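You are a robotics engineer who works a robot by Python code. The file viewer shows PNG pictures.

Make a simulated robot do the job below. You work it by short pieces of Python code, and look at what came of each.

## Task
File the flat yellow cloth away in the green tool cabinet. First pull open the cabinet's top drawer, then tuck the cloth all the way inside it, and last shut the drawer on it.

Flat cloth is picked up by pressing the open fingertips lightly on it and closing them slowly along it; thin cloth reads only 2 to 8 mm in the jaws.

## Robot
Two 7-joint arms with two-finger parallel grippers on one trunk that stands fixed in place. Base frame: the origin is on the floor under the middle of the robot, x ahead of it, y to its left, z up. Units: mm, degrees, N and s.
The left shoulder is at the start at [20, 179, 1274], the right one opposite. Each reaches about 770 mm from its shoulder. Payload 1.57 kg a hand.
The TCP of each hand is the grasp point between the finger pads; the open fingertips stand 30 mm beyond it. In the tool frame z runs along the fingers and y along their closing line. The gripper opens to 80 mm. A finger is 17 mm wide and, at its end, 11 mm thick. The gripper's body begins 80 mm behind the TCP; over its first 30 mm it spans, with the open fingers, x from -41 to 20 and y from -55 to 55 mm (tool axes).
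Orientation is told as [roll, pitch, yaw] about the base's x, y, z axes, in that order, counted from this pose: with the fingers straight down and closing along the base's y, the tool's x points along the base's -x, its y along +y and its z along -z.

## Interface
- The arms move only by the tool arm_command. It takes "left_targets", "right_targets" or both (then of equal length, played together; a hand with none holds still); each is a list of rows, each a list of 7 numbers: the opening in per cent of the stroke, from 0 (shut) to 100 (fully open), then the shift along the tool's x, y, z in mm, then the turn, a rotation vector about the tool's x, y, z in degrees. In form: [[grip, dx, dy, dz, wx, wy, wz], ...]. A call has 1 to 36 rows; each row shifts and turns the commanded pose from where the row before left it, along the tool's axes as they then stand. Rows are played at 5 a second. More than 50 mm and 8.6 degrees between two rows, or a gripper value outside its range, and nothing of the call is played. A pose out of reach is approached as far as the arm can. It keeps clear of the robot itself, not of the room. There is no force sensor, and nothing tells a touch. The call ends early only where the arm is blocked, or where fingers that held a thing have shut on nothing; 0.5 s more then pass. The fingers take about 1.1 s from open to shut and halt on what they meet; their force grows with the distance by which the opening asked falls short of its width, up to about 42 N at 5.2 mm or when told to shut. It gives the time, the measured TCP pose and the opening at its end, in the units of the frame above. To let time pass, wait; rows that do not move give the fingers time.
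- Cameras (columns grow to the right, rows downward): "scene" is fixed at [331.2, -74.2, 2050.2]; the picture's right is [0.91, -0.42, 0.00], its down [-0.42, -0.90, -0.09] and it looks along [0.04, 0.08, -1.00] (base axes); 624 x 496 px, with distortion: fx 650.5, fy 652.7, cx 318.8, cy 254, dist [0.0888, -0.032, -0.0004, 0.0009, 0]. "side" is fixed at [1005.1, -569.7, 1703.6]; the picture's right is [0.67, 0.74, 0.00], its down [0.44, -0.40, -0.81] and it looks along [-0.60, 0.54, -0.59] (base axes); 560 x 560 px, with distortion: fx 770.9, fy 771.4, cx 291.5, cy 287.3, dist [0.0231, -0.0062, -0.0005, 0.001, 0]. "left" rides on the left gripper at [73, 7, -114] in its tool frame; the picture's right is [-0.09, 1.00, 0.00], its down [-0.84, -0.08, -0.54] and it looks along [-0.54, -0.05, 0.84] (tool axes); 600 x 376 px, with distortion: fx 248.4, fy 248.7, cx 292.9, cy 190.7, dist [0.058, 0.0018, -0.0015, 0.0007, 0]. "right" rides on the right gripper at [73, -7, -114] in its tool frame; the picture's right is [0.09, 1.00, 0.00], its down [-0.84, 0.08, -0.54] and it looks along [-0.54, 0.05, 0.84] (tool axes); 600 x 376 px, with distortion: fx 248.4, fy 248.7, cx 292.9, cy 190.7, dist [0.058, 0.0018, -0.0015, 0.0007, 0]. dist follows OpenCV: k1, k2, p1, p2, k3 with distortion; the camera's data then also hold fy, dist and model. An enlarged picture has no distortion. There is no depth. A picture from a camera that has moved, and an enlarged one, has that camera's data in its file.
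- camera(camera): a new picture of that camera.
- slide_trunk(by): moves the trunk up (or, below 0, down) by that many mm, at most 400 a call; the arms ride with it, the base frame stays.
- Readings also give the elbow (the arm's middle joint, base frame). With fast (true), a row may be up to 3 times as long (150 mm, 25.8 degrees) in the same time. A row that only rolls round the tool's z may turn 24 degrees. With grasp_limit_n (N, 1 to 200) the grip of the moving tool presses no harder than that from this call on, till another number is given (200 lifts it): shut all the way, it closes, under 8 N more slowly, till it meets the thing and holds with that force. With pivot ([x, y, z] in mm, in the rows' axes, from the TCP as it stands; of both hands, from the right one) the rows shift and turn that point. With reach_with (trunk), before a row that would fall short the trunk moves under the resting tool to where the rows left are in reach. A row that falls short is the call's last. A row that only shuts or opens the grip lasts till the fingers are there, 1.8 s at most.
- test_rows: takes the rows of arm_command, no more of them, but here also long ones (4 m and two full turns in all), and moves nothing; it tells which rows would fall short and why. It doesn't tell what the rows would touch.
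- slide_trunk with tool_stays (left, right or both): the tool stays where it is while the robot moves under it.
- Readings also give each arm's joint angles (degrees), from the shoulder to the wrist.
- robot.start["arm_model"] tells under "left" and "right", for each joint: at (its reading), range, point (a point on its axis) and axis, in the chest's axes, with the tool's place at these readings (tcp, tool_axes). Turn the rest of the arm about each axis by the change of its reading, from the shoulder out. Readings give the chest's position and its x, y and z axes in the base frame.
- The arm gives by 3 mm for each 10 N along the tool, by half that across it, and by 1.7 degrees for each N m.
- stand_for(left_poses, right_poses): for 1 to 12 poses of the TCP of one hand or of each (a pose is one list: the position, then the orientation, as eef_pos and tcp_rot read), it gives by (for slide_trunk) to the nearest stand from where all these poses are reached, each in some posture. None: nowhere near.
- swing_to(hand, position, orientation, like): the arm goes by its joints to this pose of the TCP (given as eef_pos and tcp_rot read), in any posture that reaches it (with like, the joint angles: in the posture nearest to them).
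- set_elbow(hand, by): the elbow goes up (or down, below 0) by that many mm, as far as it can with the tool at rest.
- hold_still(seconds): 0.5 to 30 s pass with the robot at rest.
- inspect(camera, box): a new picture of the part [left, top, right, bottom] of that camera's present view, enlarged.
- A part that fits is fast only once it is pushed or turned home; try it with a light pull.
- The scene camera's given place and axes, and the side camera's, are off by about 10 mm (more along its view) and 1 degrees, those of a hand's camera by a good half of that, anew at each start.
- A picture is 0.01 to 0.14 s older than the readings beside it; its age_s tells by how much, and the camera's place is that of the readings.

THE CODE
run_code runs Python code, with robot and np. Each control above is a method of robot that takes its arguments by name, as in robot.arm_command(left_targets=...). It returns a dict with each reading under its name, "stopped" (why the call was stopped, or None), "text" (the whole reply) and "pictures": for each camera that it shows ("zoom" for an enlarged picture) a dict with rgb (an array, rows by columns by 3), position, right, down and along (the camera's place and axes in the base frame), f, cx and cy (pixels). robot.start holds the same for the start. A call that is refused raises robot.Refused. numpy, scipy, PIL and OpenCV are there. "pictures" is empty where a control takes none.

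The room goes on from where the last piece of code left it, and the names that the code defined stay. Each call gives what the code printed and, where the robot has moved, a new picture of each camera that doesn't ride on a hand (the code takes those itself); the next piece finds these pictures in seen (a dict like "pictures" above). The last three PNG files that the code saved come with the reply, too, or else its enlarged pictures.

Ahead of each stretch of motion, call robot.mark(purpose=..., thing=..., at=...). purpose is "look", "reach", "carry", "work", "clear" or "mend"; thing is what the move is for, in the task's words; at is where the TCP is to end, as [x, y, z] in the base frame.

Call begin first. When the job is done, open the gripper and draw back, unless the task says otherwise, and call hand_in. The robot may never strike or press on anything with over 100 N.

Request:
begin()

```text
The code runs in /workdir/runs/start0.
clock: 0.0
left_eef_pos: [475.7, 200.3, 1164.3]
left_tcp_rot: [0.0, 0.0, 0.0]
left_grip_width: 79.9
left_joint angles: [89.4, 38.5, -68.5, 79.1, -94.7, 110.6, -140.3]
left_elbow: [262.5, 337.9, 1282.5]
right_eef_pos: [437.7, -150.6, 1241.3]
right_tcp_rot: [0.0, 0.0, 0.1]
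right_grip_width: 79.9
right_joint angles: [101.7, 34.9, -72.4, 84.0, -82.2, 114.9, -127.7]
right_elbow: [266.8, -323.5, 1334.8]
trunk travel left (down, up): [-328.0, 242.0]
chest position: [0.1, -0.3, 1274.1]
chest axes: [[1.0, 0.0, 0.0], [0.0, 1.0, 0.0], [0.0, 0.0, 1.0]]
at 0 s; pictures: scene, side
```

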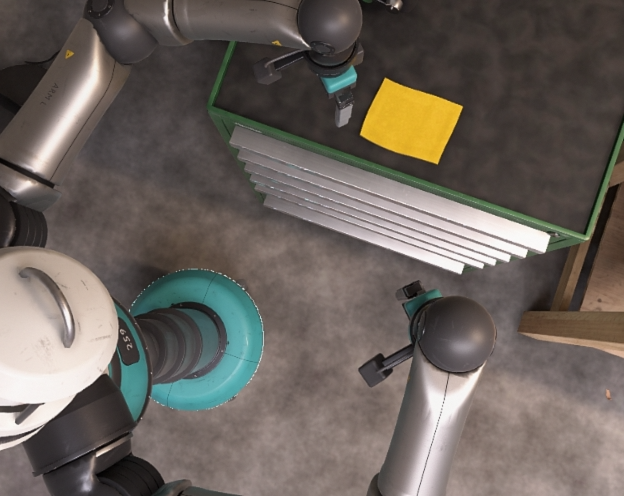

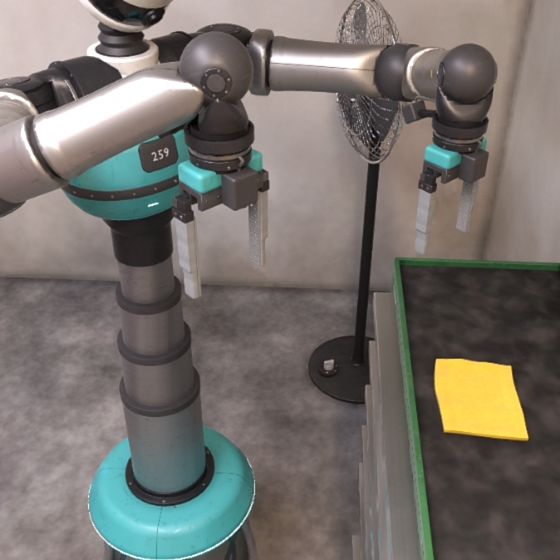

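```python
from PIL import Image
import cv2, json
print({k:(v if k not in('pictures',) else list(v)) for k,v in robot.start.items()})
P={}
for c in ['scene','side','left','right']:
    r=robot.camera(camera=c)
    P[c]=r['pictures'][c]
    print(c,{k:v for k,v in P[c].items() if k!='rgb'})
def save(p,name,s=2):
    im=Image.fromarray(p['rgb']); im=im.resize((im.width*s,im.height*s),Image.LANCZOS); im.save(name)
save(P['scene'],'a.png');save(P['left'],'b.png');save(P['right'],'c.png')
```

```text
{'stopped': None, 'text': 'clock: 0.0\nleft_eef_pos: [475.7, 200.3, 1164.3]\nleft_tcp_rot: [0.0, 0.0, 0.0]\nleft_grip_width: 79.9\nleft_joint angles: [89.4, 38.5, -68.5, 79.1, -94.7, 110.6, -140.3]\nleft_elbow: [262.5, 337.9, 1282.5]\nright_eef_pos: [437.7, -150.6, 1241.3]\nright_tcp_rot: [0.0, 0.0, 0.1]\nright_grip_width: 79.9\nright_joint angles: [101.7, 34.9, -72.4, 84.0, -82.2, 114.9, -127.7]\nright_elbow: [266.8, -323.5, 1334.8]\ntrunk travel left (down, up): [-328.0, 242.0]\nchest position: [0.1, -0.3, 1274.1]\nchest axes: [[1.0, 0.0, 0.0], [0.0, 1.0, 0.0], [0.0, 0.0, 1.0]]', 'clock': 0.0, 'left_eef_pos': [475.7, 200.3, 1164.3], 'left_tcp_rot': [0.0, 0.0, 0.0], 'left_grip_width': 79.9, 'left_joint angles': [89.4, 38.5, -68.5, 79.1, -94.7, 110.6, -140.3], 'left_elbow': [262.5, 337.9, 1282.5], 'right_eef_pos': [437.7, -150.6, 1241.3], 'right_tcp_rot': [0.0, 0.0, 0.1], 'right_grip_width': 79.9, 'right_joint angles': [101.7, 34.9, -72.4, 84.0, -82.2, 114.9, -127.7], 'right_elbow': [266.8, -323.5, 1334.8], 'trunk travel left (down, up)': [-328.0, 242.0], 'chest position': [0.1, -0.3, 1274.1], 'chest axes': [[1.0, 0.0, 0.0], [0.0, 1.0, 0.0], [0.0, 0.0, 1.0]], 'pictures': ['scene', 'right', 'left', 'side'], 'arm_model': {'left': {'at': [89.39, 38.49, -68.53, 79.12, -94.65, 110.59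, -140.31], 'range': [[-66.0, 170.0], [-23.0, 147.0], [-147.0, 147.0], [2.0, 144.0], [-164.0, 164.0], [-115.0, 115.0], [-172.0, 172.0]], 'point': [[20.0, 113.2, 0.0], [20.0, 179.2, 0.0], [88.4, 233.6, -0.7], [264.4, 339.9, 7.8], [345.0, 309.6, 35.9], [476.7, 200.3, 100.2], [476.7, 200.3, 45.2]], 'axis': [[0.0, -1.0, 0.0], [0.0106, 0.0, 0.9999], [-0.7826, -0.6224, 0.0083], [0.2179, -0.2864, -0.933], [-0.7203, 0.5979, -0.3517], [0.6387, 0.7694, -0.0001], [0.0, 0.0001, 1.0]], 'slides': [False, False, False, False, False, False, False], 'tcp': [476.7, 200.3, -109.8], 'tool_axes': [[-1.0, 0.0001, 0.0], [0.0001, 1.0, -0.0001], [0.0, -0.0001, -1.0]]}, 'right': {'at': [101.72, 34.95, -72.45, 83.96, -82.22, 114.91, -127.72], 'range': [[-66.0, 170.0], [-23.0, 147.0], [-147.0, 147.0], [2.0, 144.0], [-164.0, 164.0], [-115.0, 115.0], [-172.0, 172.0]], 'point': [[20.0, -113.2, 0.0], [20.0, -179.2, 0.0], [90.1, -229.3, 14.5], [267.1, -323.9, 60.0], [336.1, -280.7, 99.7], [437.6, -149.7, 176.8], [437.6, -149.7, 121.8]], 'axis': [[0.0, -1.0, 0.0], [0.2031, 0.0, -0.9792], [0.8026, -0.5729, 0.1665], [-0.3628, -0.2472, 0.8985], [0.5554, 0.7169, 0.4215], [-0.7905, 0.6124, 0.0], [0.0003, 0.0003, -1.0]], 'slides': [False, False, False, False, False, False, False], 'tcp': [437.6, -149.6, -33.2], 'tool_axes': [[-1.0, 0.0009, -0.0003], [0.0009, 1.0, 0.0003], [0.0003, 0.0003, -1.0]]}}}
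scene {'position': array([ 331.2,  -74.2, 2050.2]), 'right': array([ 0.9062, -0.4228,  0.    ]), 'down': array([-0.421 , -0.9026, -0.09  ]), 'along': array([ 0.0381,  0.0816, -0.9959]), 'f': 650.5, 'cx': 318.8, 'cy': 254.0, 'fy': 652.7, 'dist': array([ 0.0888, -0.032 , -0.0004,  0.0009,  0.    ]), 'model': 'radial', 'age_s': 0.077}
side {'position': array([1005.1, -569.7, 1703.6]), 'right': array([0.6746, 0.7382, 0.    ]), 'down': array([ 0.4365, -0.3989, -0.8064]), 'along': array([-0.5953,  0.544 , -0.5914]), 'f': 770.9, 'cx': 291.5, 'cy': 287.3, 'fy': 771.4, 'dist': array([ 0.0231, -0.0062, -0.0005,  0.001 ,  0.    ]), 'model': 'radial', 'age_s': 0.068}
left {'position': array([ 403.4,  207.9, 1280.1]), 'right': array([ 9.220e-02,  9.957e-01, -2.000e-04]), 'down': array([ 0.8366, -0.0773,  0.5424]), 'along': array([ 0.5401, -0.0502, -0.8401]), 'f': 248.4, 'cx': 292.9, 'cy': 190.7, 'fy': 248.7, 'dist': array([ 0.058 ,  0.0018, -0.0015,  0.0007,  0.    ]), 'model': 'radial', 'age_s': 0.09}
right {'position': array([ 365.1, -157. , 1355.3]), 'right': array([-0.0914,  0.9958,  0.0019]), 'down': array([0.8369, 0.0758, 0.542 ]), 'along': array([ 0.5396,  0.0511, -0.8404]), 'f': 248.4, 'cx': 292.9, 'cy': 190.7, 'fy': 248.7, 'dist': array([ 0.058 ,  0.0018, -0.0015,  0.0007,  0.    ]), 'model': 'radial', 'age_s': 0.079}
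at 0 s; pictures: a.png, b.png, c.png
```

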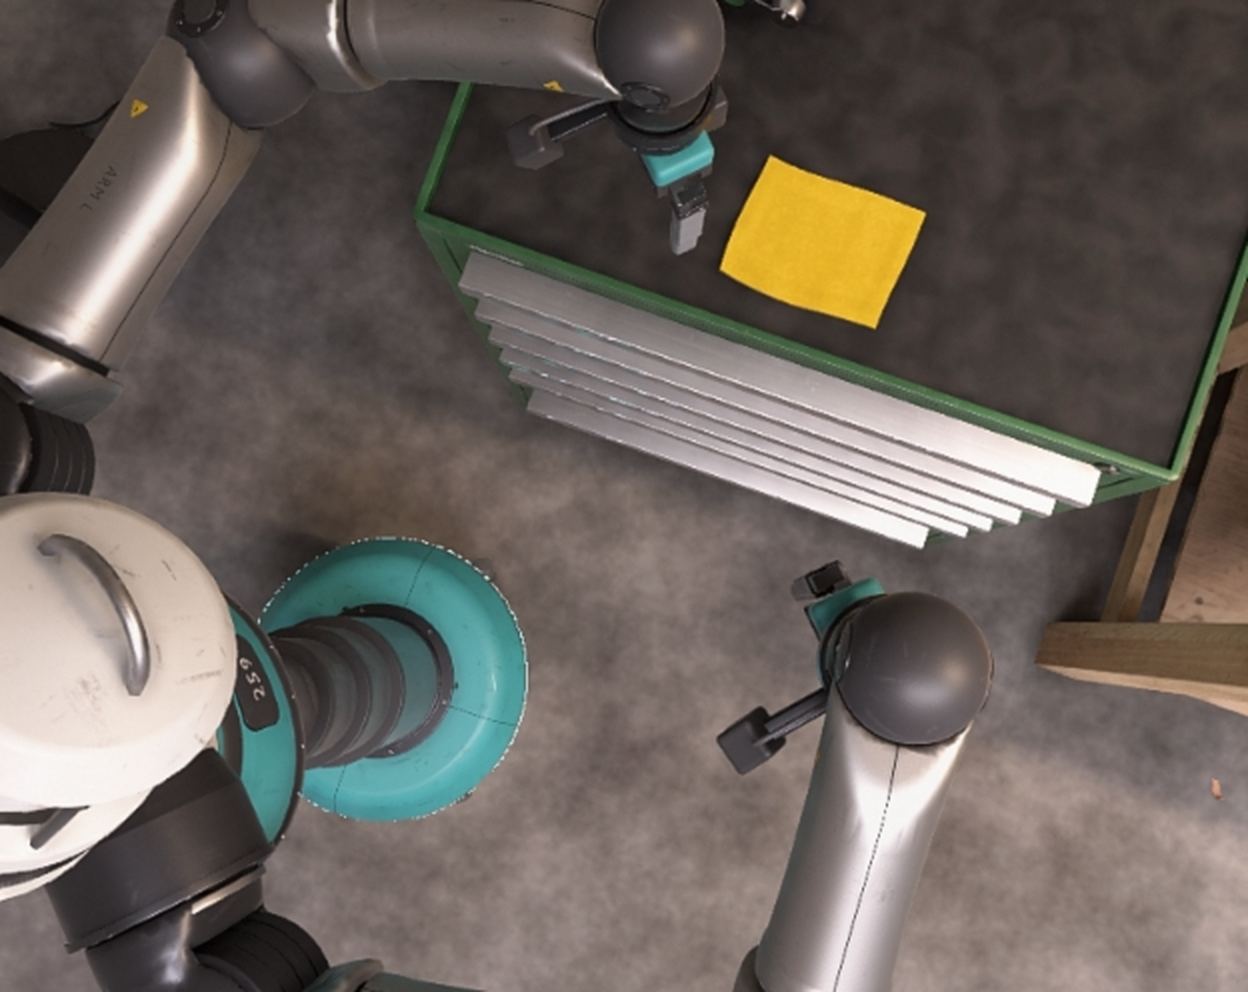

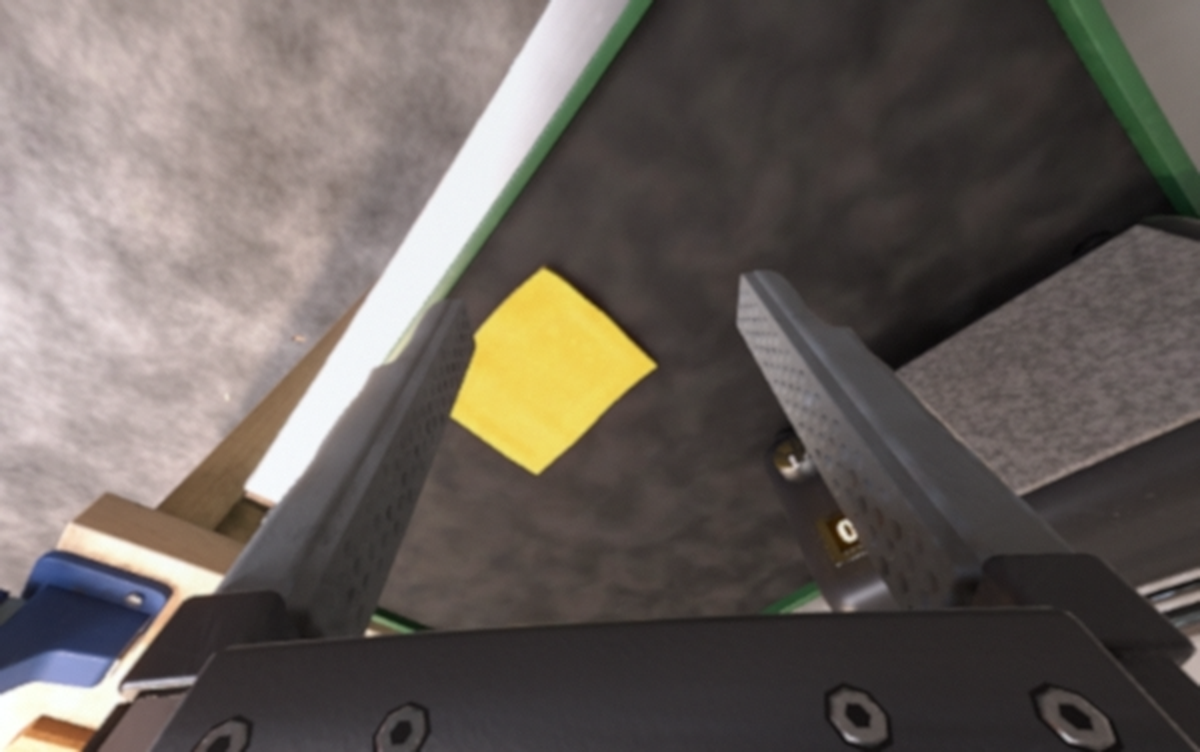

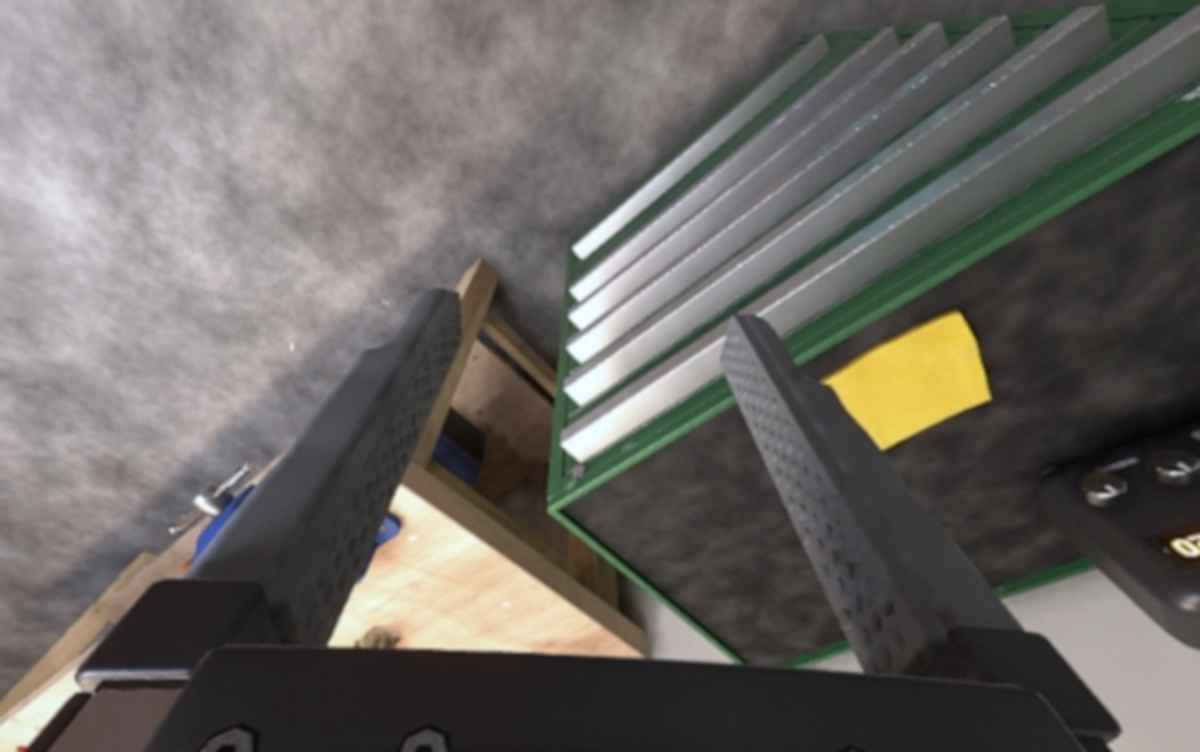

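```python
Z={}
def zoom(c,box,name):
    r=robot.inspect(camera=c,box=box); p=r['pictures']['zoom']; Z[name]=p
    Image.fromarray(p['rgb']).save(name+'.png'); print(name,p['rgb'].shape,{k:v for k,v in p.items() if k!='rgb'}); return p
zoom('scene',[195,80,295,180],'a')
zoom('scene',[500,190,610,300],'b')
zoom('right',[255,170,355,270],'c')
```

```text
a (497, 624, 3) {'position': array([ 331.2,  -74.2, 2050.2]), 'right': array([ 0.9062, -0.4228,  0.    ]), 'down': array([-0.421 , -0.9026, -0.09  ]), 'along': array([ 0.0381,  0.0816, -0.9959]), 'f': 3267.8, 'cx': 681.1, 'cy': 865.4, 'age_s': 0.077}
b (497, 624, 3) {'position': array([ 331.2,  -74.2, 2050.2]), 'right': array([ 0.9062, -0.4228,  0.    ]), 'down': array([-0.421 , -0.9026, -0.09  ]), 'along': array([ 0.0381,  0.0816, -0.9959]), 'f': 2970.3, 'cx': -752.0, 'cy': 288.8, 'age_s': 0.077}
c (377, 600, 3) {'position': array([ 365.1, -157. , 1355.3]), 'right': array([-0.0914,  0.9958,  0.0019]), 'down': array([0.8369, 0.0758, 0.542 ]), 'along': array([ 0.5396,  0.0511, -0.8404]), 'f': 940.5, 'cx': 254.5, 'cy': 78.2, 'age_s': 0.079}
at 0 s; pictures: a.png, b.png, c.png
```

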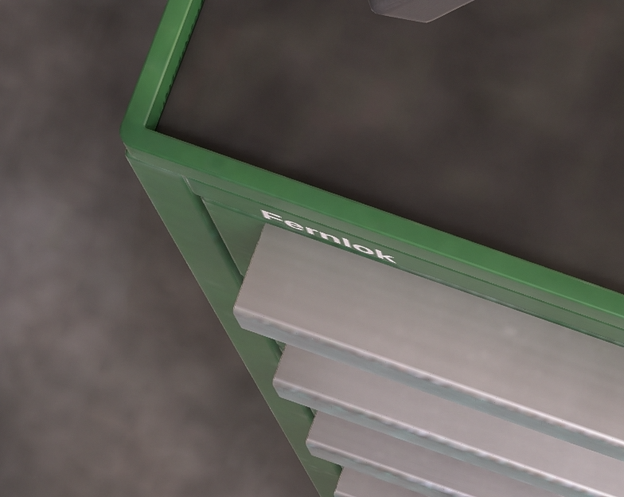

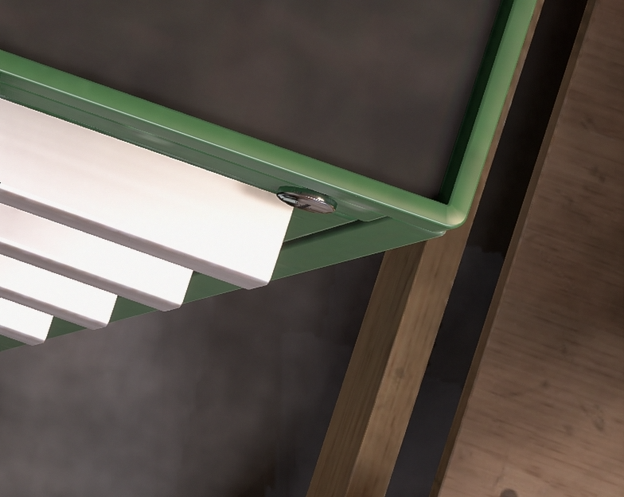

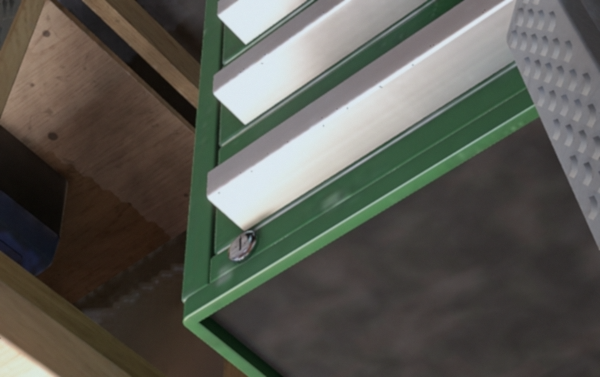

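```python
zoom('side',[340,245,440,345],'d')
zoom('side',[330,330,560,560],'e')
zoom('right',[480,0,600,120],'f')
```

```text
d (560, 560, 3) {'position': array([1005.1, -569.7, 1703.6]), 'right': array([0.6746, 0.7382, 0.    ]), 'down': array([ 0.4365, -0.3989, -0.8064]), 'along': array([-0.5953,  0.544 , -0.5914]), 'f': 4321.6, 'cx': -271.8, 'cy': 236.9, 'age_s': 0.068}
e (560, 560, 3) {'position': array([1005.1, -569.7, 1703.6]), 'right': array([0.6746, 0.7382, 0.    ]), 'down': array([ 0.4365, -0.3989, -0.8064]), 'along': array([-0.5953,  0.544 , -0.5914]), 'f': 1883.4, 'cx': -93.6, 'cy': -104.2, 'age_s': 0.068}
f (377, 600, 3) {'position': array([ 365.1, -157. , 1355.3]), 'right': array([-0.0914,  0.9958,  0.0019]), 'down': array([0.8369, 0.0758, 0.542 ]), 'along': array([ 0.5396,  0.0511, -0.8404]), 'f': 820.3, 'cx': -372.6, 'cy': 589.8, 'age_s': 0.079}
at 0 s; pictures: d.png, e.png, f.png
```

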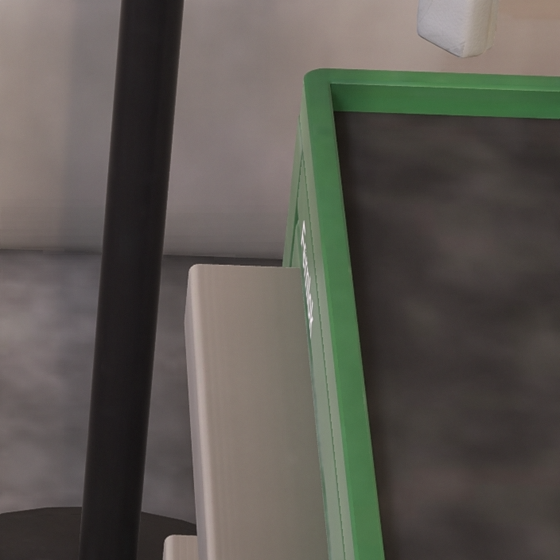

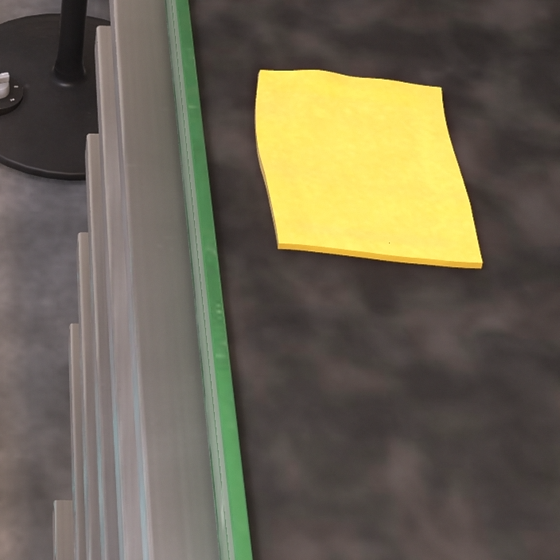

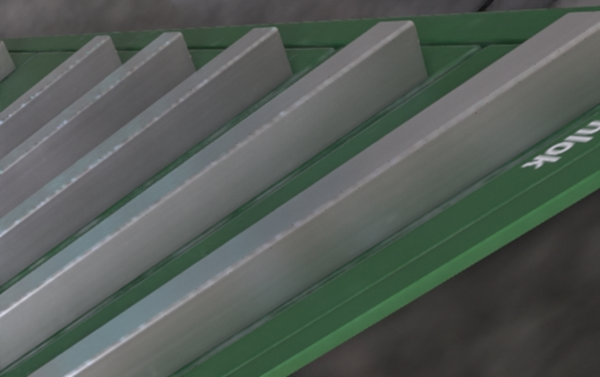

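```python
def ray(p,u,v):
    fx=p['f'];fy=p.get('fy',fx)
    if 'dist' in p:
        K=np.array([[fx,0,p['cx']],[0,fy,p['cy']],[0,0,1.]])
        x,y=cv2.undistortPoints(np.array([[[u,v]]],float),K,np.array(p['dist']))[0,0]
    else: x,y=(u-p['cx'])/fx,(v-p['cy'])/fy
    d=x*np.array(p['right'])+y*np.array(p['down'])+np.array(p['along'])
    return np.array(p['position'],float),d/np.linalg.norm(d)
def proj(p,X):
    d=np.array(X,float)-p['position']; c=np.array([d@p['right'],d@p['down'],d@p['along']])
    fx=p['f'];fy=p.get('fy',fx)
    K=np.array([[fx,0,p['cx']],[0,fy,p['cy']],[0,0,1.]])
    return cv2.projectPoints(c[None],np.zeros(3),np.zeros(3),K,np.array(p.get('dist',np.zeros(5))))[0][0,0]
def tri(*obs):
    A=np.zeros((3,3));b=np.zeros(3);R=[]
    for p,u,v in obs:
        o,d=ray(p,u,v);M=np.eye(3)-np.outer(d,d);A+=M;b+=M@o;R.append((o,d))
    X=np.linalg.solve(A,b)
    return X.round(1),[round(float(np.linalg.norm(np.cross(X-o,d))),1) for o,d in R]
def onz(p,u,v,z):
    o,d=ray(p,u,v);return (o+d*(z-o[2])/d[2]).round(1)
print('cab FL inner corner top',tri((Z['a'],146,127),(Z['d'],331,83)))
print('cab FR inner corner top',tri((Z['b'],448,203),(Z['c'],199,321)))
print('pull L front top',tri((Z['a'],235,306),(Z['d'],193,266)))
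print('pull L back top',tri((Z['a'],265,224),(Z['d'],299,267)))
print('pull R front top',tri((Z['b'],268,282),(Z['c'],208,196),(P['left'],245/2,487/2)))
print('pull R front bottom',tri((Z['b'],251,289),(Z['c'],208,174)))
print('pull R back top',tri((Z['b'],295,203),(Z['c'],245,231)))
print('pull2 R front top',tri((Z['b'],181,305),(Z['c'],214,93)))
print('pull2 L front top',tri((Z['a'],274,378),(Z['d'],168,537),(Z['f'],413,22)))
print('pull2 L front bot',tri((Z['a'],279,395),(Z['f'],380,22)))
s=P['scene'];l=P['left'];r=P['right']
print('cloth FL',tri((s,721/2,269/2),(Z['e'],260,70),(l,545/2,267/2),(r,959/2,311/2)))
print('cloth BL',tri((s,772/2,156/2),(Z['e'],441,87),(l,657/2,366/2),(r,991/2,398/2)))
print('cloth BR',tri((s,925/2,212/2),(Z['e'],482,263),(l,538/2,475/2),(r,884/2,450/2)))
print('cloth FR',tri((s,876/2,327/2),(Z['e'],279,243),(r,822/2,381/2)))
for nm,a in [('FL',((s,721/2,269/2),(Z['e'],260,70),(l,545/2,267/2),(r,959/2,311/2))),('BR',((s,925/2,212/2),(Z['e'],482,263),(l,538/2,475/2),(r,884/2,450/2)))]:
    import itertools
    for i,j in itertools.combinations(range(4),2): print(nm,i,j,tri(a[i],a[j]))
```

```text
cab FL inner corner top (array([311.5, 323.9, 946.5]), [4.0, 4.0])
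cab FR inner corner top (array([ 785.8, -146.7,  967.2]), [3.7, 3.7])
pull L front top (array([312.3, 264.9, 905.6]), [4.9, 4.9])
pull L back top (array([334.7, 288. , 905.8]), [4.3, 4.3])
pull R front top (array([ 724.5, -147.9,  925.9]), [4.7, 3.0, 3.3])
pull R front bottom (array([ 729.3, -148.2,  899.9]), [3.3, 3.3])
pull R back top (array([ 750.4, -123.8,  925.8]), [2.8, 2.8])
pull2 R front top (array([ 732.4, -147.6,  805.1]), [3.3, 3.3])
pull2 L front top (array([311.1, 266.4, 802. ]), [5.0, 9.4, 9.1])
pull2 L front bot (array([311.8, 260.1, 801.2]), [3.2, 3.2])
cloth FL (array([521.1, 169.7, 953.2]), [3.9, 8.8, 2.0, 7.6])
cloth BL (array([603.8, 241.3, 953. ]), [2.4, 11.5, 2.8, 8.0])
cloth BR (array([691.2, 146.1, 958.8]), [11.5, 20.9, 10.9, 34.0])
cloth FR (array([613.2,  76.9, 945.6]), [12.9, 11.9, 18.8])
FL 0 1 (array([521.8, 168.3, 948. ]), [5.5, 5.5])
FL 0 2 (array([522.3, 170.3, 951.6]), [2.9, 2.9])
FL 0 3 (array([520.7, 169.4, 964.8]), [2.0, 2.0])
FL 1 2 (array([519.5, 166.8, 946.1]), [2.5, 2.5])
FL 1 3 (array([520.2, 168.5, 953.8]), [8.1, 8.1])
FL 2 3 (array([517.2, 170.4, 963.7]), [1.9, 1.9])
BR 0 1 (array([700.7, 138. , 945.3]), [6.9, 6.9])
BR 0 2 (array([699.8, 139.3, 962.7]), [0.5, 0.5])
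BR 0 3 (array([674.1, 146.1, 985.7]), [20.9, 20.9])
BR 1 2 (array([702.8, 132.4, 951.9]), [6.9, 6.9])
BR 1 3 (array([686.1, 174.4, 929.6]), [21.2, 21.2])
BR 2 3 (array([ 652.8,  147.5, 1000.8]), [8.2, 8.2])
at 0 s; pictures: none, as the robot has not moved
```

```python
zoom('scene',[320,65,470,175],'g')
zoom('left',[200,110,400,250],'h')
zoom('right',[350,130,520,240],'i')
```

```text
g (497, 624, 3) {'position': array([ 331.2,  -74.2, 2050.2]), 'right': array([ 0.9062, -0.4228,  0.    ]), 'down': array([-0.421 , -0.9026, -0.09  ]), 'along': array([ 0.0381,  0.0816, -0.9959]), 'f': 2722.4, 'cx': -4.8, 'cy': 803.1, 'age_s': 0.077}
h (377, 600, 3) {'position': array([ 403.4,  207.9, 1280.1]), 'right': array([ 9.220e-02,  9.957e-01, -2.000e-04]), 'down': array([ 0.8366, -0.0773,  0.5424]), 'along': array([ 0.5401, -0.0502, -0.8401]), 'f': 672.8, 'cx': 281.5, 'cy': 216.5, 'age_s': 0.09}
i (377, 600, 3) {'position': array([ 365.1, -157. , 1355.3]), 'right': array([-0.0914,  0.9958,  0.0019]), 'down': array([0.8369, 0.0758, 0.542 ]), 'along': array([ 0.5396,  0.0511, -0.8404]), 'f': 856.8, 'cx': -171.6, 'cy': 207.3, 'age_s': 0.079}
at 0 s; pictures: g.png, h.png, i.png
```

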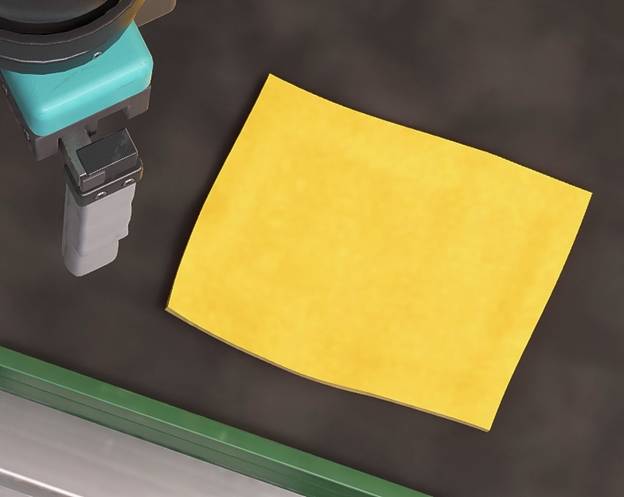

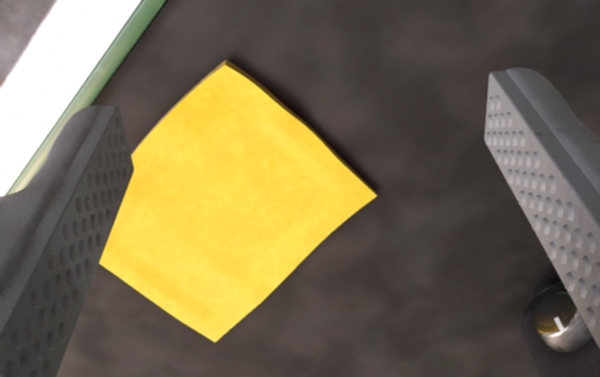

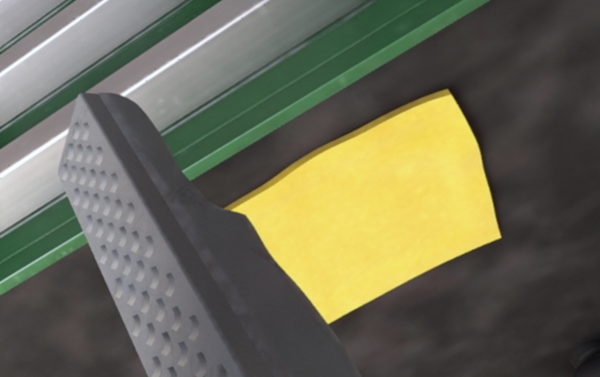

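```python
zoom('side',[395,175,495,275],'j')
zoom('side',[170,205,280,315],'k')
zoom('left',[90,180,250,280],'l')
```

```text
j (560, 560, 3) {'position': array([1005.1, -569.7, 1703.6]), 'right': array([0.6746, 0.7382, 0.    ]), 'down': array([ 0.4365, -0.3989, -0.8064]), 'along': array([-0.5953,  0.544 , -0.5914]), 'f': 4325.2, 'cx': -579.4, 'cy': 628.7, 'age_s': 0.068}
k (560, 560, 3) {'position': array([1005.1, -569.7, 1703.6]), 'right': array([0.6746, 0.7382, 0.    ]), 'down': array([ 0.4365, -0.3989, -0.8064]), 'along': array([-0.5953,  0.544 , -0.5914]), 'f': 3927.2, 'cx': 618.6, 'cy': 418.9, 'age_s': 0.068}
l (377, 600, 3) {'position': array([ 403.4,  207.9, 1280.1]), 'right': array([ 9.220e-02,  9.957e-01, -2.000e-04]), 'down': array([ 0.8366, -0.0773,  0.5424]), 'along': array([ 0.5401, -0.0502, -0.8401]), 'f': 942.7, 'cx': 752.6, 'cy': 40.4, 'age_s': 0.09}
at 0 s; pictures: j.png, k.png, l.png
```

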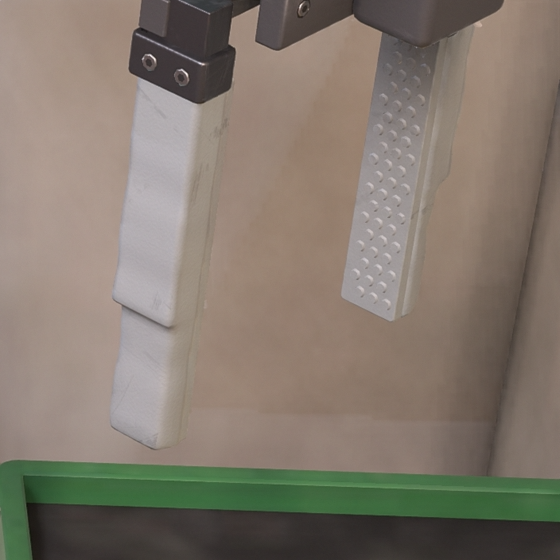

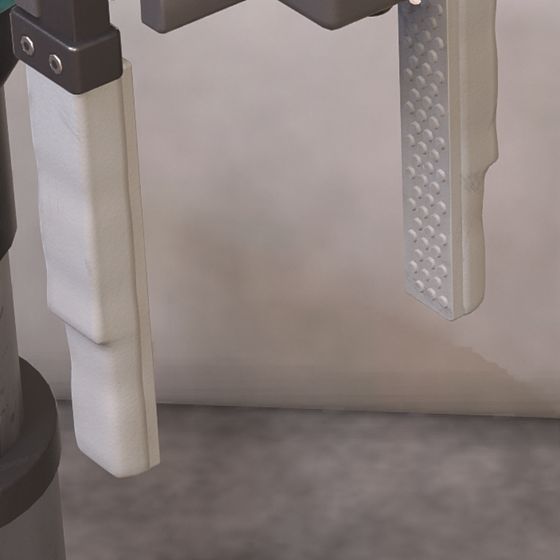

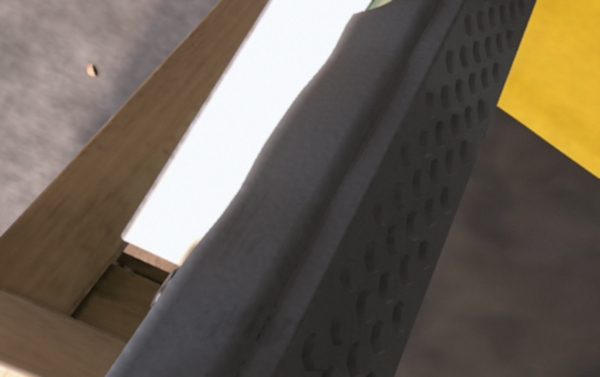

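```python
from scipy.optimize import least_squares
from scipy.spatial.transform import Rotation as Rot
camof={'a':'scene','b':'scene','g':'scene','c':'right','f':'right','i':'right','d':'side','e':'side','j':'side','k':'side','h':'left','l':'left'}
cams=['scene','side','left','right']
def corr(p,c6):
    R=np.array([p['right'],p['down'],p['along']]).T
    R2=R@Rot.from_rotvec(np.radians(c6[3:])).as_matrix()
    q=dict(p);q['position']=np.array(p['position'])+R@c6[:3];q['right'],q['down'],q['along']=R2.T
    return q
G0=dict(ox=530,oy=60,yaw=-45,zt=955,zp=915,hw=290,dep=33,lip=20,cw=330,cd=45,zp2=820,zc=950,
        c1x=521,c1y=169,c2x=603,c2y=241,c3x=700,c3y=138,c4x=613,c4y=70)
def cab(g,u,v,z):
    a=np.radians(g['yaw']);return np.array([g['ox']+u*np.cos(a)-v*np.sin(a),g['oy']+u*np.sin(a)+v*np.cos(a),z])
OBS=[]
def add(fn,*o,sig=1.5):
    for n,u,v in o: OBS.append((fn,n,u,v,sig))
add(lambda g:cab(g,-g['cw'],g['cd'],g['zt']),('a',146,127),('d',331,83))
add(lambda g:cab(g,g['cw'],g['cd'],g['zt']),('b',448,203),('c',199,321))
add(lambda g:cab(g,-g['hw'],0,g['zp']),('a',234,308),('d',191,266))
add(lambda g:cab(g,-g['hw'],g['dep'],g['zp']),('a',265,224),('d',299,267))
add(lambda g:cab(g,g['hw'],0,g['zp']),('b',268,283),('c',207,195),('l',121,238))
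add(lambda g:cab(g,g['hw'],g['dep'],g['zp']),('b',295,203),('c',245,231))
add(lambda g:cab(g,g['hw'],0,g['zp']-g['lip']),('b',251,289),('c',208,174))
add(lambda g:cab(g,-g['hw'],0,g['zp']-g['lip']),('a',242,328),('f',568,13))
add(lambda g:cab(g,g['hw'],0,g['zp2']),('b',181,305),('c',214,93))
add(lambda g:cab(g,-g['hw'],0,g['zp2']),('a',273,379),('d',167,537),('f',413,22))
add(lambda g:cab(g,-g['hw'],g['dep'],g['zp2']),('f',427,79))
add(lambda g:cab(g,-g['hw'],0,g['zp2']-g['lip']),('a',279,395),('f',380,22))
add(lambda g:np.array([g['c1x'],g['c1y'],g['zc']]),('g',167,306),('e',260,70),('h',226,64),('i',449,93))
add(lambda g:np.array([g['c2x'],g['c2y'],g['zc']]),('g',270,73),('e',441,87),('h',376,196),('i',501,238))
add(lambda g:np.array([g['c3x'],g['c3y'],g['zc']]),('g',592,193),('e',482,263),('h',215,342))
add(lambda g:np.array([g['c4x'],g['c4y'],g['zc']]),('g',490,429),('e',279,243))
K=lambda *x:(lambda g:np.array(x,float))
add(K(475.7-8.5,240.3,1134.3),('j',341,296),('h',490,72),sig=5)
add(K(475.7+8.5,240.3,1134.3),('j',394,321),('h',485,139),sig=5)
add(K(475.7-8.5,160.3,1134.3),('h',117,106),sig=5)
add(K(475.7+8.5,160.3,1134.3),('h',133,166),sig=5)
add(K(437.7-8.5,-110.6,1211.3),('k',407,291),('i',81,94),sig=5)
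add(K(437.7+8.5,-110.6,1211.3),('k',453,321),('i',58,172),sig=5)
add(K(475.7,150,1135.3),('g',97,268),sig=6)
def solve():
    keys=list(G0)
    def res(x):
        g=dict(zip(keys,x[24:]));out=[]
        C={c:x[6*i:6*i+6] for i,c in enumerate(cams)}
        for fn,n,u,v,sig in OBS:
            out+=list((proj(corr(Z[n],C[camof[n]]),fn(g))-[u,v])/sig)
        for c in cams:
            k=1 if c in('scene','side') else .55
            out+=list(C[c]/(k*np.array([6,6,10,.6,.6,.6])))
        return np.array(out)
    S=least_squares(res,np.r_[np.zeros(24),[G0[k] for k in keys]])
    sd=np.sqrt(np.diag(np.linalg.pinv(S.jac.T@S.jac)))
    g=dict(zip(keys,S.x[24:]));C={c:S.x[6*i:6*i+6] for i,c in enumerate(cams)}
    for k,s_ in zip(keys,sd[24:]):print(k,round(g[k],1),'+-',round(s_,1),end='; ')
    print();print({c:C[c].round(2) for c in cams})
    rr=S.fun[:-24].reshape(-1,2)
    print('rms',np.sqrt((rr**2).mean()),[(o[1:4],r_.round(1)) for o,r_ in zip(OBS,rr) if np.abs(r_).max()>1.3])
    return g,C
g,C=solve()
```

```text
ox 518.9 +- 1.0; oy 51.1 +- 1.0; yaw -44.8 +- 0.2; zt 967.3 +- 1.8; zp 925.3 +- 1.8; hw 292.1 +- 1.3; dep 33.3 +- 0.4; lip 22.4 +- 0.7; cw 333.1 +- 1.6; cd 42.1 +- 0.5; zp2 816.3 +- 2.2; zc 963.6 +- 1.4; c1x 521.3 +- 0.8; c1y 162.9 +- 0.8; c2x 602.3 +- 0.9; c2y 233.2 +- 1.1; c3x 700.1 +- 1.2; c3y 130.8 +- 1.1; c4x 618.4 +- 1.1; c4y 60.1 +- 1.0; 
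{'scene': array([  2.52,  -0.46, -12.3 ,  -0.42,  -0.13,   0.32]), 'side': array([ -0.09,  -1.9 , -13.91,   0.43,  -0.02,  -0.62]), 'left': array([-4.83,  2.72, 10.33, -0.15, -0.39, -0.05]), 'right': array([-4.38, -0.47,  5.73, -0.02,  0.02, -0.07])}
rms 0.5237538157634556 [(('a', 234, 308), array([-0.6,  1.4])), (('a', 242, 328), array([-0.2, -1.4])), (('a', 273, 379), array([-0.5,  1.4]))]
at 0 s; pictures: none, as the robot has not moved
```

```python
zoom('right',[195,120,395,220],'m');camof['m']='right'
zoom('scene',[350,270,450,390],'n');camof['n']='scene'
zoom('left',[200,110,400,200],'o');camof['o']='left'
for n,t in [('m',(437.7,-150.6,1211.3)),('o',(475.7,200.3,1134.3)),('j',(475.7,200.3,1134.3)),('k',(437.7,-150.6,1211.3))]:
    print(n,[(dx,dy,proj(Z[n],np.array(t)+[dx,dy,0]).round()) for dy in(-40,40) for dx in(-8.5,8.5)])
```

```text
m (377, 600, 3) {'position': array([ 365.1, -157. , 1355.3]), 'right': array([-0.0914,  0.9958,  0.0019]), 'down': array([0.8369, 0.0758, 0.542 ]), 'along': array([ 0.5396,  0.0511, -0.8404]), 'f': 752.7, 'cx': 294.0, 'cy': 250.3, 'age_s': 0.079}
n (497, 624, 3) {'position': array([ 331.2,  -74.2, 2050.2]), 'right': array([ 0.9062, -0.4228,  0.    ]), 'down': array([-0.421 , -0.9026, -0.09  ]), 'along': array([ 0.0381,  0.0816, -0.9959]), 'f': 2711.4, 'cx': -25.2, 'cy': -66.2, 'age_s': 0.077}
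o (377, 600, 3) {'position': array([ 403.4,  207.9, 1280.1]), 'right': array([ 9.220e-02,  9.957e-01, -2.000e-04]), 'down': array([ 0.8366, -0.0773,  0.5424]), 'along': array([ 0.5401, -0.0502, -0.8401]), 'f': 752.4, 'cx': 279.2, 'cy': 295.2, 'age_s': 0.09}
m [(-8.5, -40, array([100., 118.])), (8.5, -40, array([104., 192.])), (-8.5, 40, array([485., 151.])), (8.5, 40, array([467., 220.]))]
o [(-8.5, -40, array([ 83., 191.])), (8.5, -40, array([101., 260.])), (-8.5, 40, array([464., 159.])), (8.5, 40, array([461., 231.]))]
j [(-8.5, -40, array([143., 354.])), (8.5, -40, array([197., 382.])), (-8.5, 40, array([347., 239.])), (8.5, 40, array([401., 265.]))]
k [(-8.5, -40, array([111., 393.])), (8.5, -40, array([159., 427.])), (-8.5, 40, array([398., 252.])), (8.5, 40, array([447., 284.]))]
at 0 s; pictures: m.png, n.png, o.png
```

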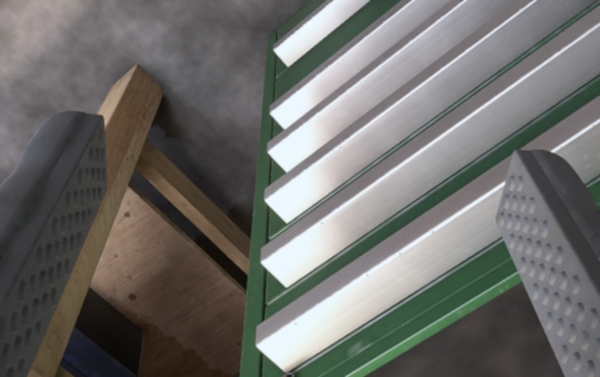

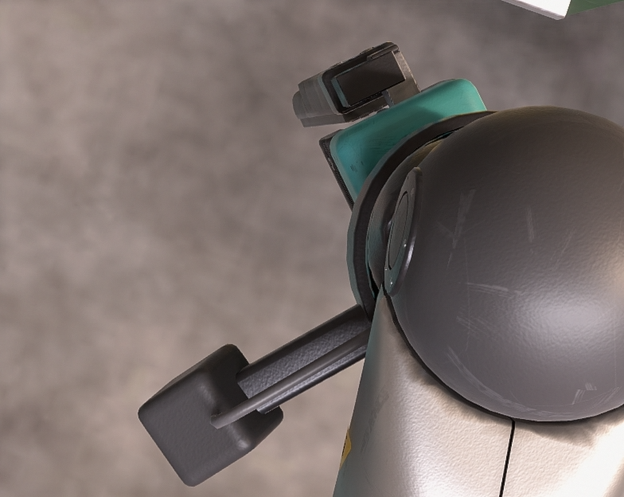

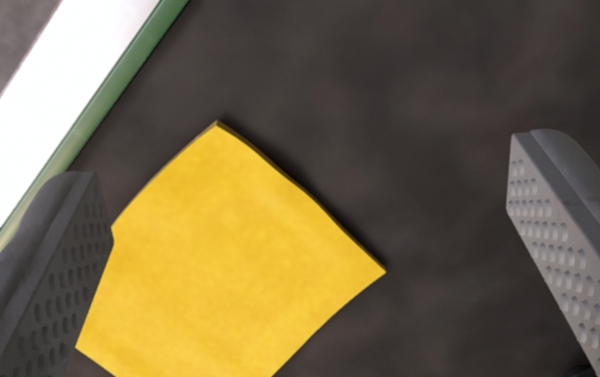

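```python
OBS=[o for o in OBS if o[4]==1.5]
G0.update(fy=40,fz=30,fx=8.5)
TL=np.array([475.7,200.3,1164.3]);TR=np.array([437.7,-150.6,1241.3])
F=lambda T,sx,sy,ex=0,ez=0:(lambda g:T+[sx*g['fx'],sy*(g['fy']+ex),-g['fz']+ez])
add(F(TL,-1,1),('j',341,296),('o',512,134),sig=3)
add(F(TL,1,1),('j',394,321),('o',507,208),sig=3)
add(F(TL,-1,-1),('o',96,172),sig=3)
add(F(TL,1,-1),('o',114,243),('j',185,435),sig=3)
add(F(TR,-1,1),('k',407,291),('m',515,150),sig=3)
add(F(TR,1,1),('k',453,321),('m',496,219),sig=3)
add(F(TR,-1,-1),('m',103,115),sig=3)
add(F(TR,1,-1),('m',107,190),('k',160,462),sig=3)
add(F(TL,0,-1,10,1),('g',97,268),sig=5)
add(F(TR,-1,1),('n',303,127),sig=4)
PRI=dict(fy=(40,1),fz=(30,1),fx=(8.5,.7))
def solve():
    keys=list(G0);N=6*len(cams)
    def res(x):
        g=dict(zip(keys,x[N:]));out=[]
        C={c:x[6*i:6*i+6] for i,c in enumerate(cams)}
        for fn,n,u,v,sig in OBS:
            out+=list((proj(corr(Z[n],C[camof[n]]),fn(g))-[u,v])/sig)
        for c in cams:
            k=1 if c in('scene','side') else .55
            out+=list(C[c]/(k*np.array([7,7,15,.7,.7,.7])))
        for k,(m,s_) in PRI.items(): out.append((g[k]-m)/s_)
        return np.array(out)
    S=least_squares(res,np.r_[np.zeros(N),[G0[k] for k in keys]])
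    sd=np.sqrt(np.diag(np.linalg.pinv(S.jac.T@S.jac)))
    g=dict(zip(keys,S.x[N:]));C={c:S.x[6*i:6*i+6] for i,c in enumerate(cams)}
    for k,s_ in zip(keys,sd[N:]):print(k,round(g[k],1),'+-',round(s_,1),end='; ')
    print();print({c:C[c].round(2) for c in cams})
    rr=S.fun[:2*len(OBS)].reshape(-1,2)
    print('rms',np.sqrt((rr**2).mean()),[(o[1:4],r_.round(1)) for o,r_ in zip(OBS,rr) if np.abs(r_).max()>1.3])
    return g,C
g,C=solve()
```

```text
ox 519.0 +- 0.9; oy 51.7 +- 0.8; yaw -44.8 +- 0.1; zt 967.8 +- 1.9; zp 925.8 +- 1.9; hw 291.8 +- 1.0; dep 33.3 +- 0.4; lip 22.5 +- 0.7; cw 332.7 +- 1.2; cd 42.0 +- 0.4; zp2 816.8 +- 2.2; zc 963.9 +- 1.4; c1x 521.4 +- 0.6; c1y 163.4 +- 0.7; c2x 602.4 +- 0.7; c2y 233.8 +- 0.9; c3x 700.2 +- 0.9; c3y 131.3 +- 1.0; c4x 618.6 +- 0.8; c4y 60.7 +- 0.9; fy 41.1 +- 0.3; fz 30.0 +- 1.0; fx 8.2 +- 0.2; 
{'scene': array([  3.99,  -0.89, -11.68,  -0.4 ,  -0.2 ,   0.31]), 'side': array([  0.67,  -1.82, -13.98,   0.45,  -0.03,  -0.63]), 'left': array([-5.4 ,  2.71,  8.85, -0.2 , -0.22,  0.02]), 'right': array([-3.34, -0.36,  5.91, -0.03,  0.01, -0.07])}
rms 0.46321642744577735 [(('a', 234, 308), array([-0.6,  1.4])), (('a', 242, 328), array([-0.2, -1.4])), (('a', 273, 379), array([-0.3,  1.4]))]
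at 0 s; pictures: none, as the robot has not moved
```

```python
from scipy.spatial.transform import Slerp
R0=np.diag([-1.,1,-1])
def rpy2R(rpy): return Rot.from_euler('xyz',rpy,degrees=True).as_matrix()@R0
def R2rpy(R): return Rot.from_matrix(R@R0.T).as_euler('xyz',degrees=True)
a_=np.radians(g['yaw']);U=np.array([np.cos(a_),np.sin(a_),0]);V=np.array([-np.sin(a_),np.cos(a_),0]);ZZ=np.array([0,0,1.])
O=np.array([g['ox'],g['oy'],0])
W=lambda u,v,z:O+u*U+v*V+z*ZZ
uvz=lambda X:np.array([(np.array(X)-O)@U,(np.array(X)-O)@V,X[2]]).round(1)
def torows(p,R,poses):
    rows=[]
    for gr,q,S in poses:
        rows.append([float(gr)]+list(map(float,R.T@(q-p)))+list(map(float,np.degrees(Rot.from_matrix(R.T@S).as_rotvec()))))
        p,R=q,S
    return rows
def slerp(A,B,t): return A@Rot.from_rotvec(Rot.from_matrix(A.T@B).as_rotvec()*t).as_matrix()
def ease(n,k=.25):
    t=(np.arange(n)+.5)/n; w=np.minimum(1,np.minimum(t,1-t)/k); return np.cumsum(w)/w.sum()
def bez(pts,t):
    pts=[np.array(p,float) for p in pts]
    while len(pts)>1: pts=[a*(1-t)+b*t for a,b in zip(pts,pts[1:])]
    return pts[0]
def mx(rows): 
    a=np.array(rows);return len(a),np.linalg.norm(a[:,1:4],axis=1).max().round(1),np.linalg.norm(a[:,4:],axis=1).max().round(1)
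AM=robot.start['arm_model']
def fk(h,q,chest=np.array([0,0,1274.1])):
    m=AM[h];R=np.eye(3);t=np.zeros(3);pts=[]
    for i in range(7):
        pt=np.array(m['point'][i]);pts.append(R@pt+t+chest)
        Ri=Rot.from_rotvec(np.array(m['axis'][i])*np.radians(q[i]-m['at'][i])).as_matrix()
        t=t+R@(pt-Ri@pt);R=R@Ri
    return R@np.array(m['tcp'])+t+chest,R@np.array(m['tool_axes']).T,pts
def ik(h,p,R,q0,chest=np.array([0,0,1274.1])):
    rg=np.array(AM[h]['range'])
    def f(q):
        a,B,_=fk(h,q,chest);return np.r_[a-p,np.degrees(Rot.from_matrix(B.T@R).as_rotvec())*4,(q-q0)*.03]
    S=least_squares(f,np.clip(q0,rg[:,0]+.01,rg[:,1]-.01),bounds=(rg[:,0],rg[:,1]));return S.x,np.linalg.norm(S.fun[:6])
pR=np.array(robot.start['right_eef_pos']);RR=rpy2R(robot.start['right_tcp_rot'])
pL=np.array(robot.start['left_eef_pos']);RL=rpy2R(robot.start['left_tcp_rot'])
print(uvz(pR),uvz(pL))
for sg in(1,-1):
    Rg=np.array([np.cross(sg*ZZ,V),sg*ZZ,V]).T
    print('option',sg,R2rpy(Rg),np.degrees(Rot.from_matrix(RR.T@Rg).magnitude()))
    poses=[(100-30*t,bez([pR,W(40,-180,960),W(20,-80,914.5)],t),slerp(RR,Rg,t)) for t in ease(24)]
    poses+=[(70,W(20,v,914.5),Rg) for v in(-40,-3,-50,-100,-150,-200,-240)]
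    rows=torows(pR,RR,poses);print(mx(rows))
    print(robot.test_rows(right_targets=rows)['text'])
    q=np.array(AM['right']['at'])
    for i,(gr,p,R) in enumerate(poses):
        q,e=ik('right',p,R,q)
        if i%4==3 or i>23:print(i,q.round(),round(e,1),fk('right',q)[2][3].round())
```

```text
[  85.  -200.8 1241.3] [-135.5   74.8 1164.3]
option 1 [ 90.           0.         -44.84720821] 98.40219913064406
(31, np.float64(50.0), np.float64(5.5))
every row is in reach
3 [  95.   41.  -71.   93.  -83.  106. -123.] 0.0 [ 256. -349. 1305.]
7 [  77.   53.  -70.  109.  -90.   77. -117.] 0.0 [ 212. -397. 1240.]
11 [  57.   59.  -71.  112. -101.   42. -114.] 0.0 [ 171. -414. 1187.]
15 [  41.   53.  -73.  103. -103.    9. -119.] 0.0 [ 155. -397. 1132.]
19 [  42.   42.  -88.   85. -112.  -25. -105.] 0.0 [ 179. -351. 1099.]
23 [  40.   35.  -88.   77. -114.  -35. -101.] 0.0 [ 183. -325. 1079.]
24 [  43.   28.  -89.   69. -115.  -34.  -99.] 0.0 [ 203. -292. 1076.]
25 [  46.   21.  -91.   59. -116.  -34.  -94.] 0.0 [ 221. -257. 1076.]
26 [  42.   30.  -89.   71. -115.  -34. -100.] 0.0 [ 198. -301. 1076.]
27 [  39.   39.  -89.   80. -114.  -36. -102.] 0.0 [ 173. -339. 1083.]
28 [  36.   47.  -90.   87. -115.  -39. -103.] 0.0 [ 149. -371. 1095.]
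29 [  33.   54.  -91.   92. -118.  -44. -102.] 0.0 [ 126. -397. 1110.]
30 [  31.   59.  -93.   94. -120.  -48. -101.] 0.0 [ 108. -414. 1124.]
option -1 [-90.           0.         135.15279179] 148.636111454608
(31, np.float64(50.0), np.float64(8.3))
right hand would fall short: row 13, 14, 15, 16, 17, 18, 19, 20, 21, 22, 25, 30, 31 (row 13: joint 3, 5 at its end (1 is at the shoulder); short by 18.0 mm and 8.0 degrees; another posture of the arm reaches the last pose; with reach_with the robot looks for a place from which the rows are in reach)
3 [  98.   39.  -74.   97.  -89.  108. -129.] 0.0 [ 261. -340. 1314.]
7 [  87.   45.  -84.  123. -120.   92. -132.] 0.0 [ 247. -364. 1265.]
11 [ 105.   32. -137.  129. -164.   70. -107.] 1.0 [ 274. -317. 1319.]
15 [ 101.    4. -147.  116. -164.   80. -105.] 88.4 [ 311. -182. 1305.]
19 [  97.   -5. -147.  106. -164.   77. -123.] 164.8 [ 309. -136. 1285.]
23 [  97.   -7. -147.  103. -164.   72. -132.] 190.9 [ 308. -128. 1287.]
24 [  96.   -9. -147.   93. -164.   63. -135.] 182.1 [ 307. -120. 1279.]
25 [  93.  -10. -147.   82. -164.   54. -138.] 174.0 [ 305. -112. 1267.]
26 [  96.   -8. -147.   95. -164.   65. -134.] 184.3 [ 307. -122. 1282.]
27 [  98.   -6. -147.  107. -164.   76. -131.] 195.3 [ 308. -131. 1289.]
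28 [  98.   -5. -147.  117. -164.   86. -129.] 206.9 [ 309. -139. 1290.]
29 [  97.   -3. -147.  126. -164.   95. -127.] 219.3 [ 311. -147. 1286.]
30 [  95.   -2. -147.  133. -164.  103. -126.] 230.1 [ 311. -153. 1278.]
at 0 s; pictures: scene, side
```

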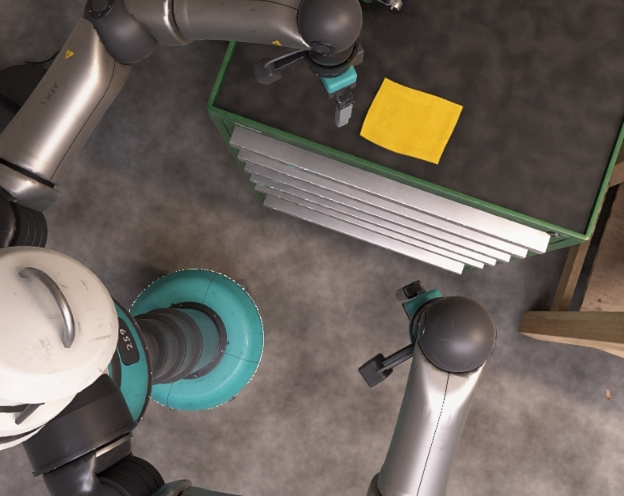

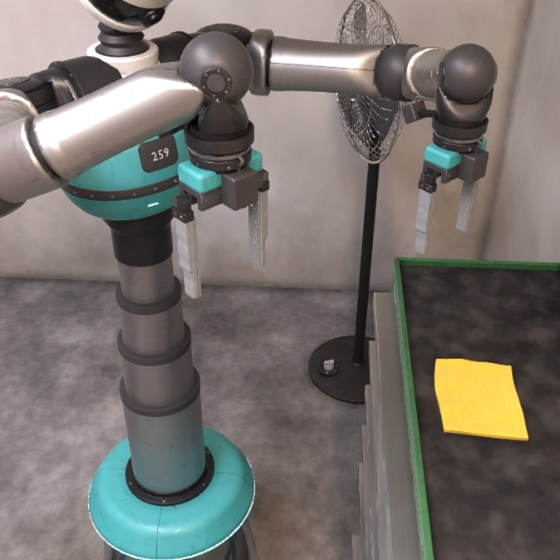

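```python
Rg=np.array([np.cross(ZZ,V),ZZ,V]).T
CMD={'right':(pR,RR),'left':(pL,RL)}
def go(left=None,right=None,test=False,**kw):
    a={}
    for h,ps in(('left',left),('right',right)):
        if ps is not None: a[h+'_targets']=torows(*CMD[h],ps);print(h,mx(a[h+'_targets']))
    if test: print(robot.test_rows(**a)['text']);return
    r=robot.arm_command(**a,**kw)
    global last;last=r
    print('stopped',r['stopped'],'clock',r['clock'],'chest',r['chest position'])
    for h,ps in(('left',left),('right',right)):
        if ps is not None: CMD[h]=(ps[-1][1],ps[-1][2])
        print(h,r[h+'_eef_pos'],'uvz',uvz(r[h+'_eef_pos']),'cmd',uvz(CMD[h][0]),r[h+'_tcp_rot'],r[h+'_grip_width'],r[h+'_joint angles'])
    if r['stopped']:print(r['text'])
    return r
robot.mark(purpose='reach',thing="top drawer's pull",at=list(map(float,W(20,-4,914.5))))
poses=[(100-30*t,bez([pR,W(40,-185,930),W(20,-65,914.5)],t),slerp(RR,Rg,t)) for t in ease(18)]
go(right=poses)
P['right']=robot.camera(camera='right')['pictures']['right'];save(P['right'],'p.png')
zoom('right',[170,90,430,290],'q')
```

```text
right (18, np.float64(39.4), np.float64(7.3))
stopped None clock 3.9 chest [0.8, 1.2, 1272.9]
left [475.6, 200.4, 1164.3] uvz [-135.6   74.8 1164.3] cmd [-135.5   74.8 1164.3] [0.0, 0.0, 0.0] 79.9 [89.5, 38.5, -68.5, 79.1, -94.6, 110.7, -140.3]
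right [487.6, -7.6, 914.4] uvz [ 19.6 -64.2 914.4] cmd [ 20.  -65.  914.5] [90.1, -0.1, -45.0] 56.0 [41.2, 32.6, -89.4, 74.1, -113.1, -34.9, -101.7]
q (377, 600, 3) {'position': array([355.7, -36.4, 906.5]), 'right': array([-0.0702,  0.0651,  0.9954]), 'down': array([ 0.2071, -0.9752,  0.0783]), 'along': array([0.9759, 0.2115, 0.055 ]), 'f': 472.7, 'cx': 287.2, 'cy': 189.2, 'age_s': 0.076}
at 4 s; pictures: scene, side, p.png, q.png
```

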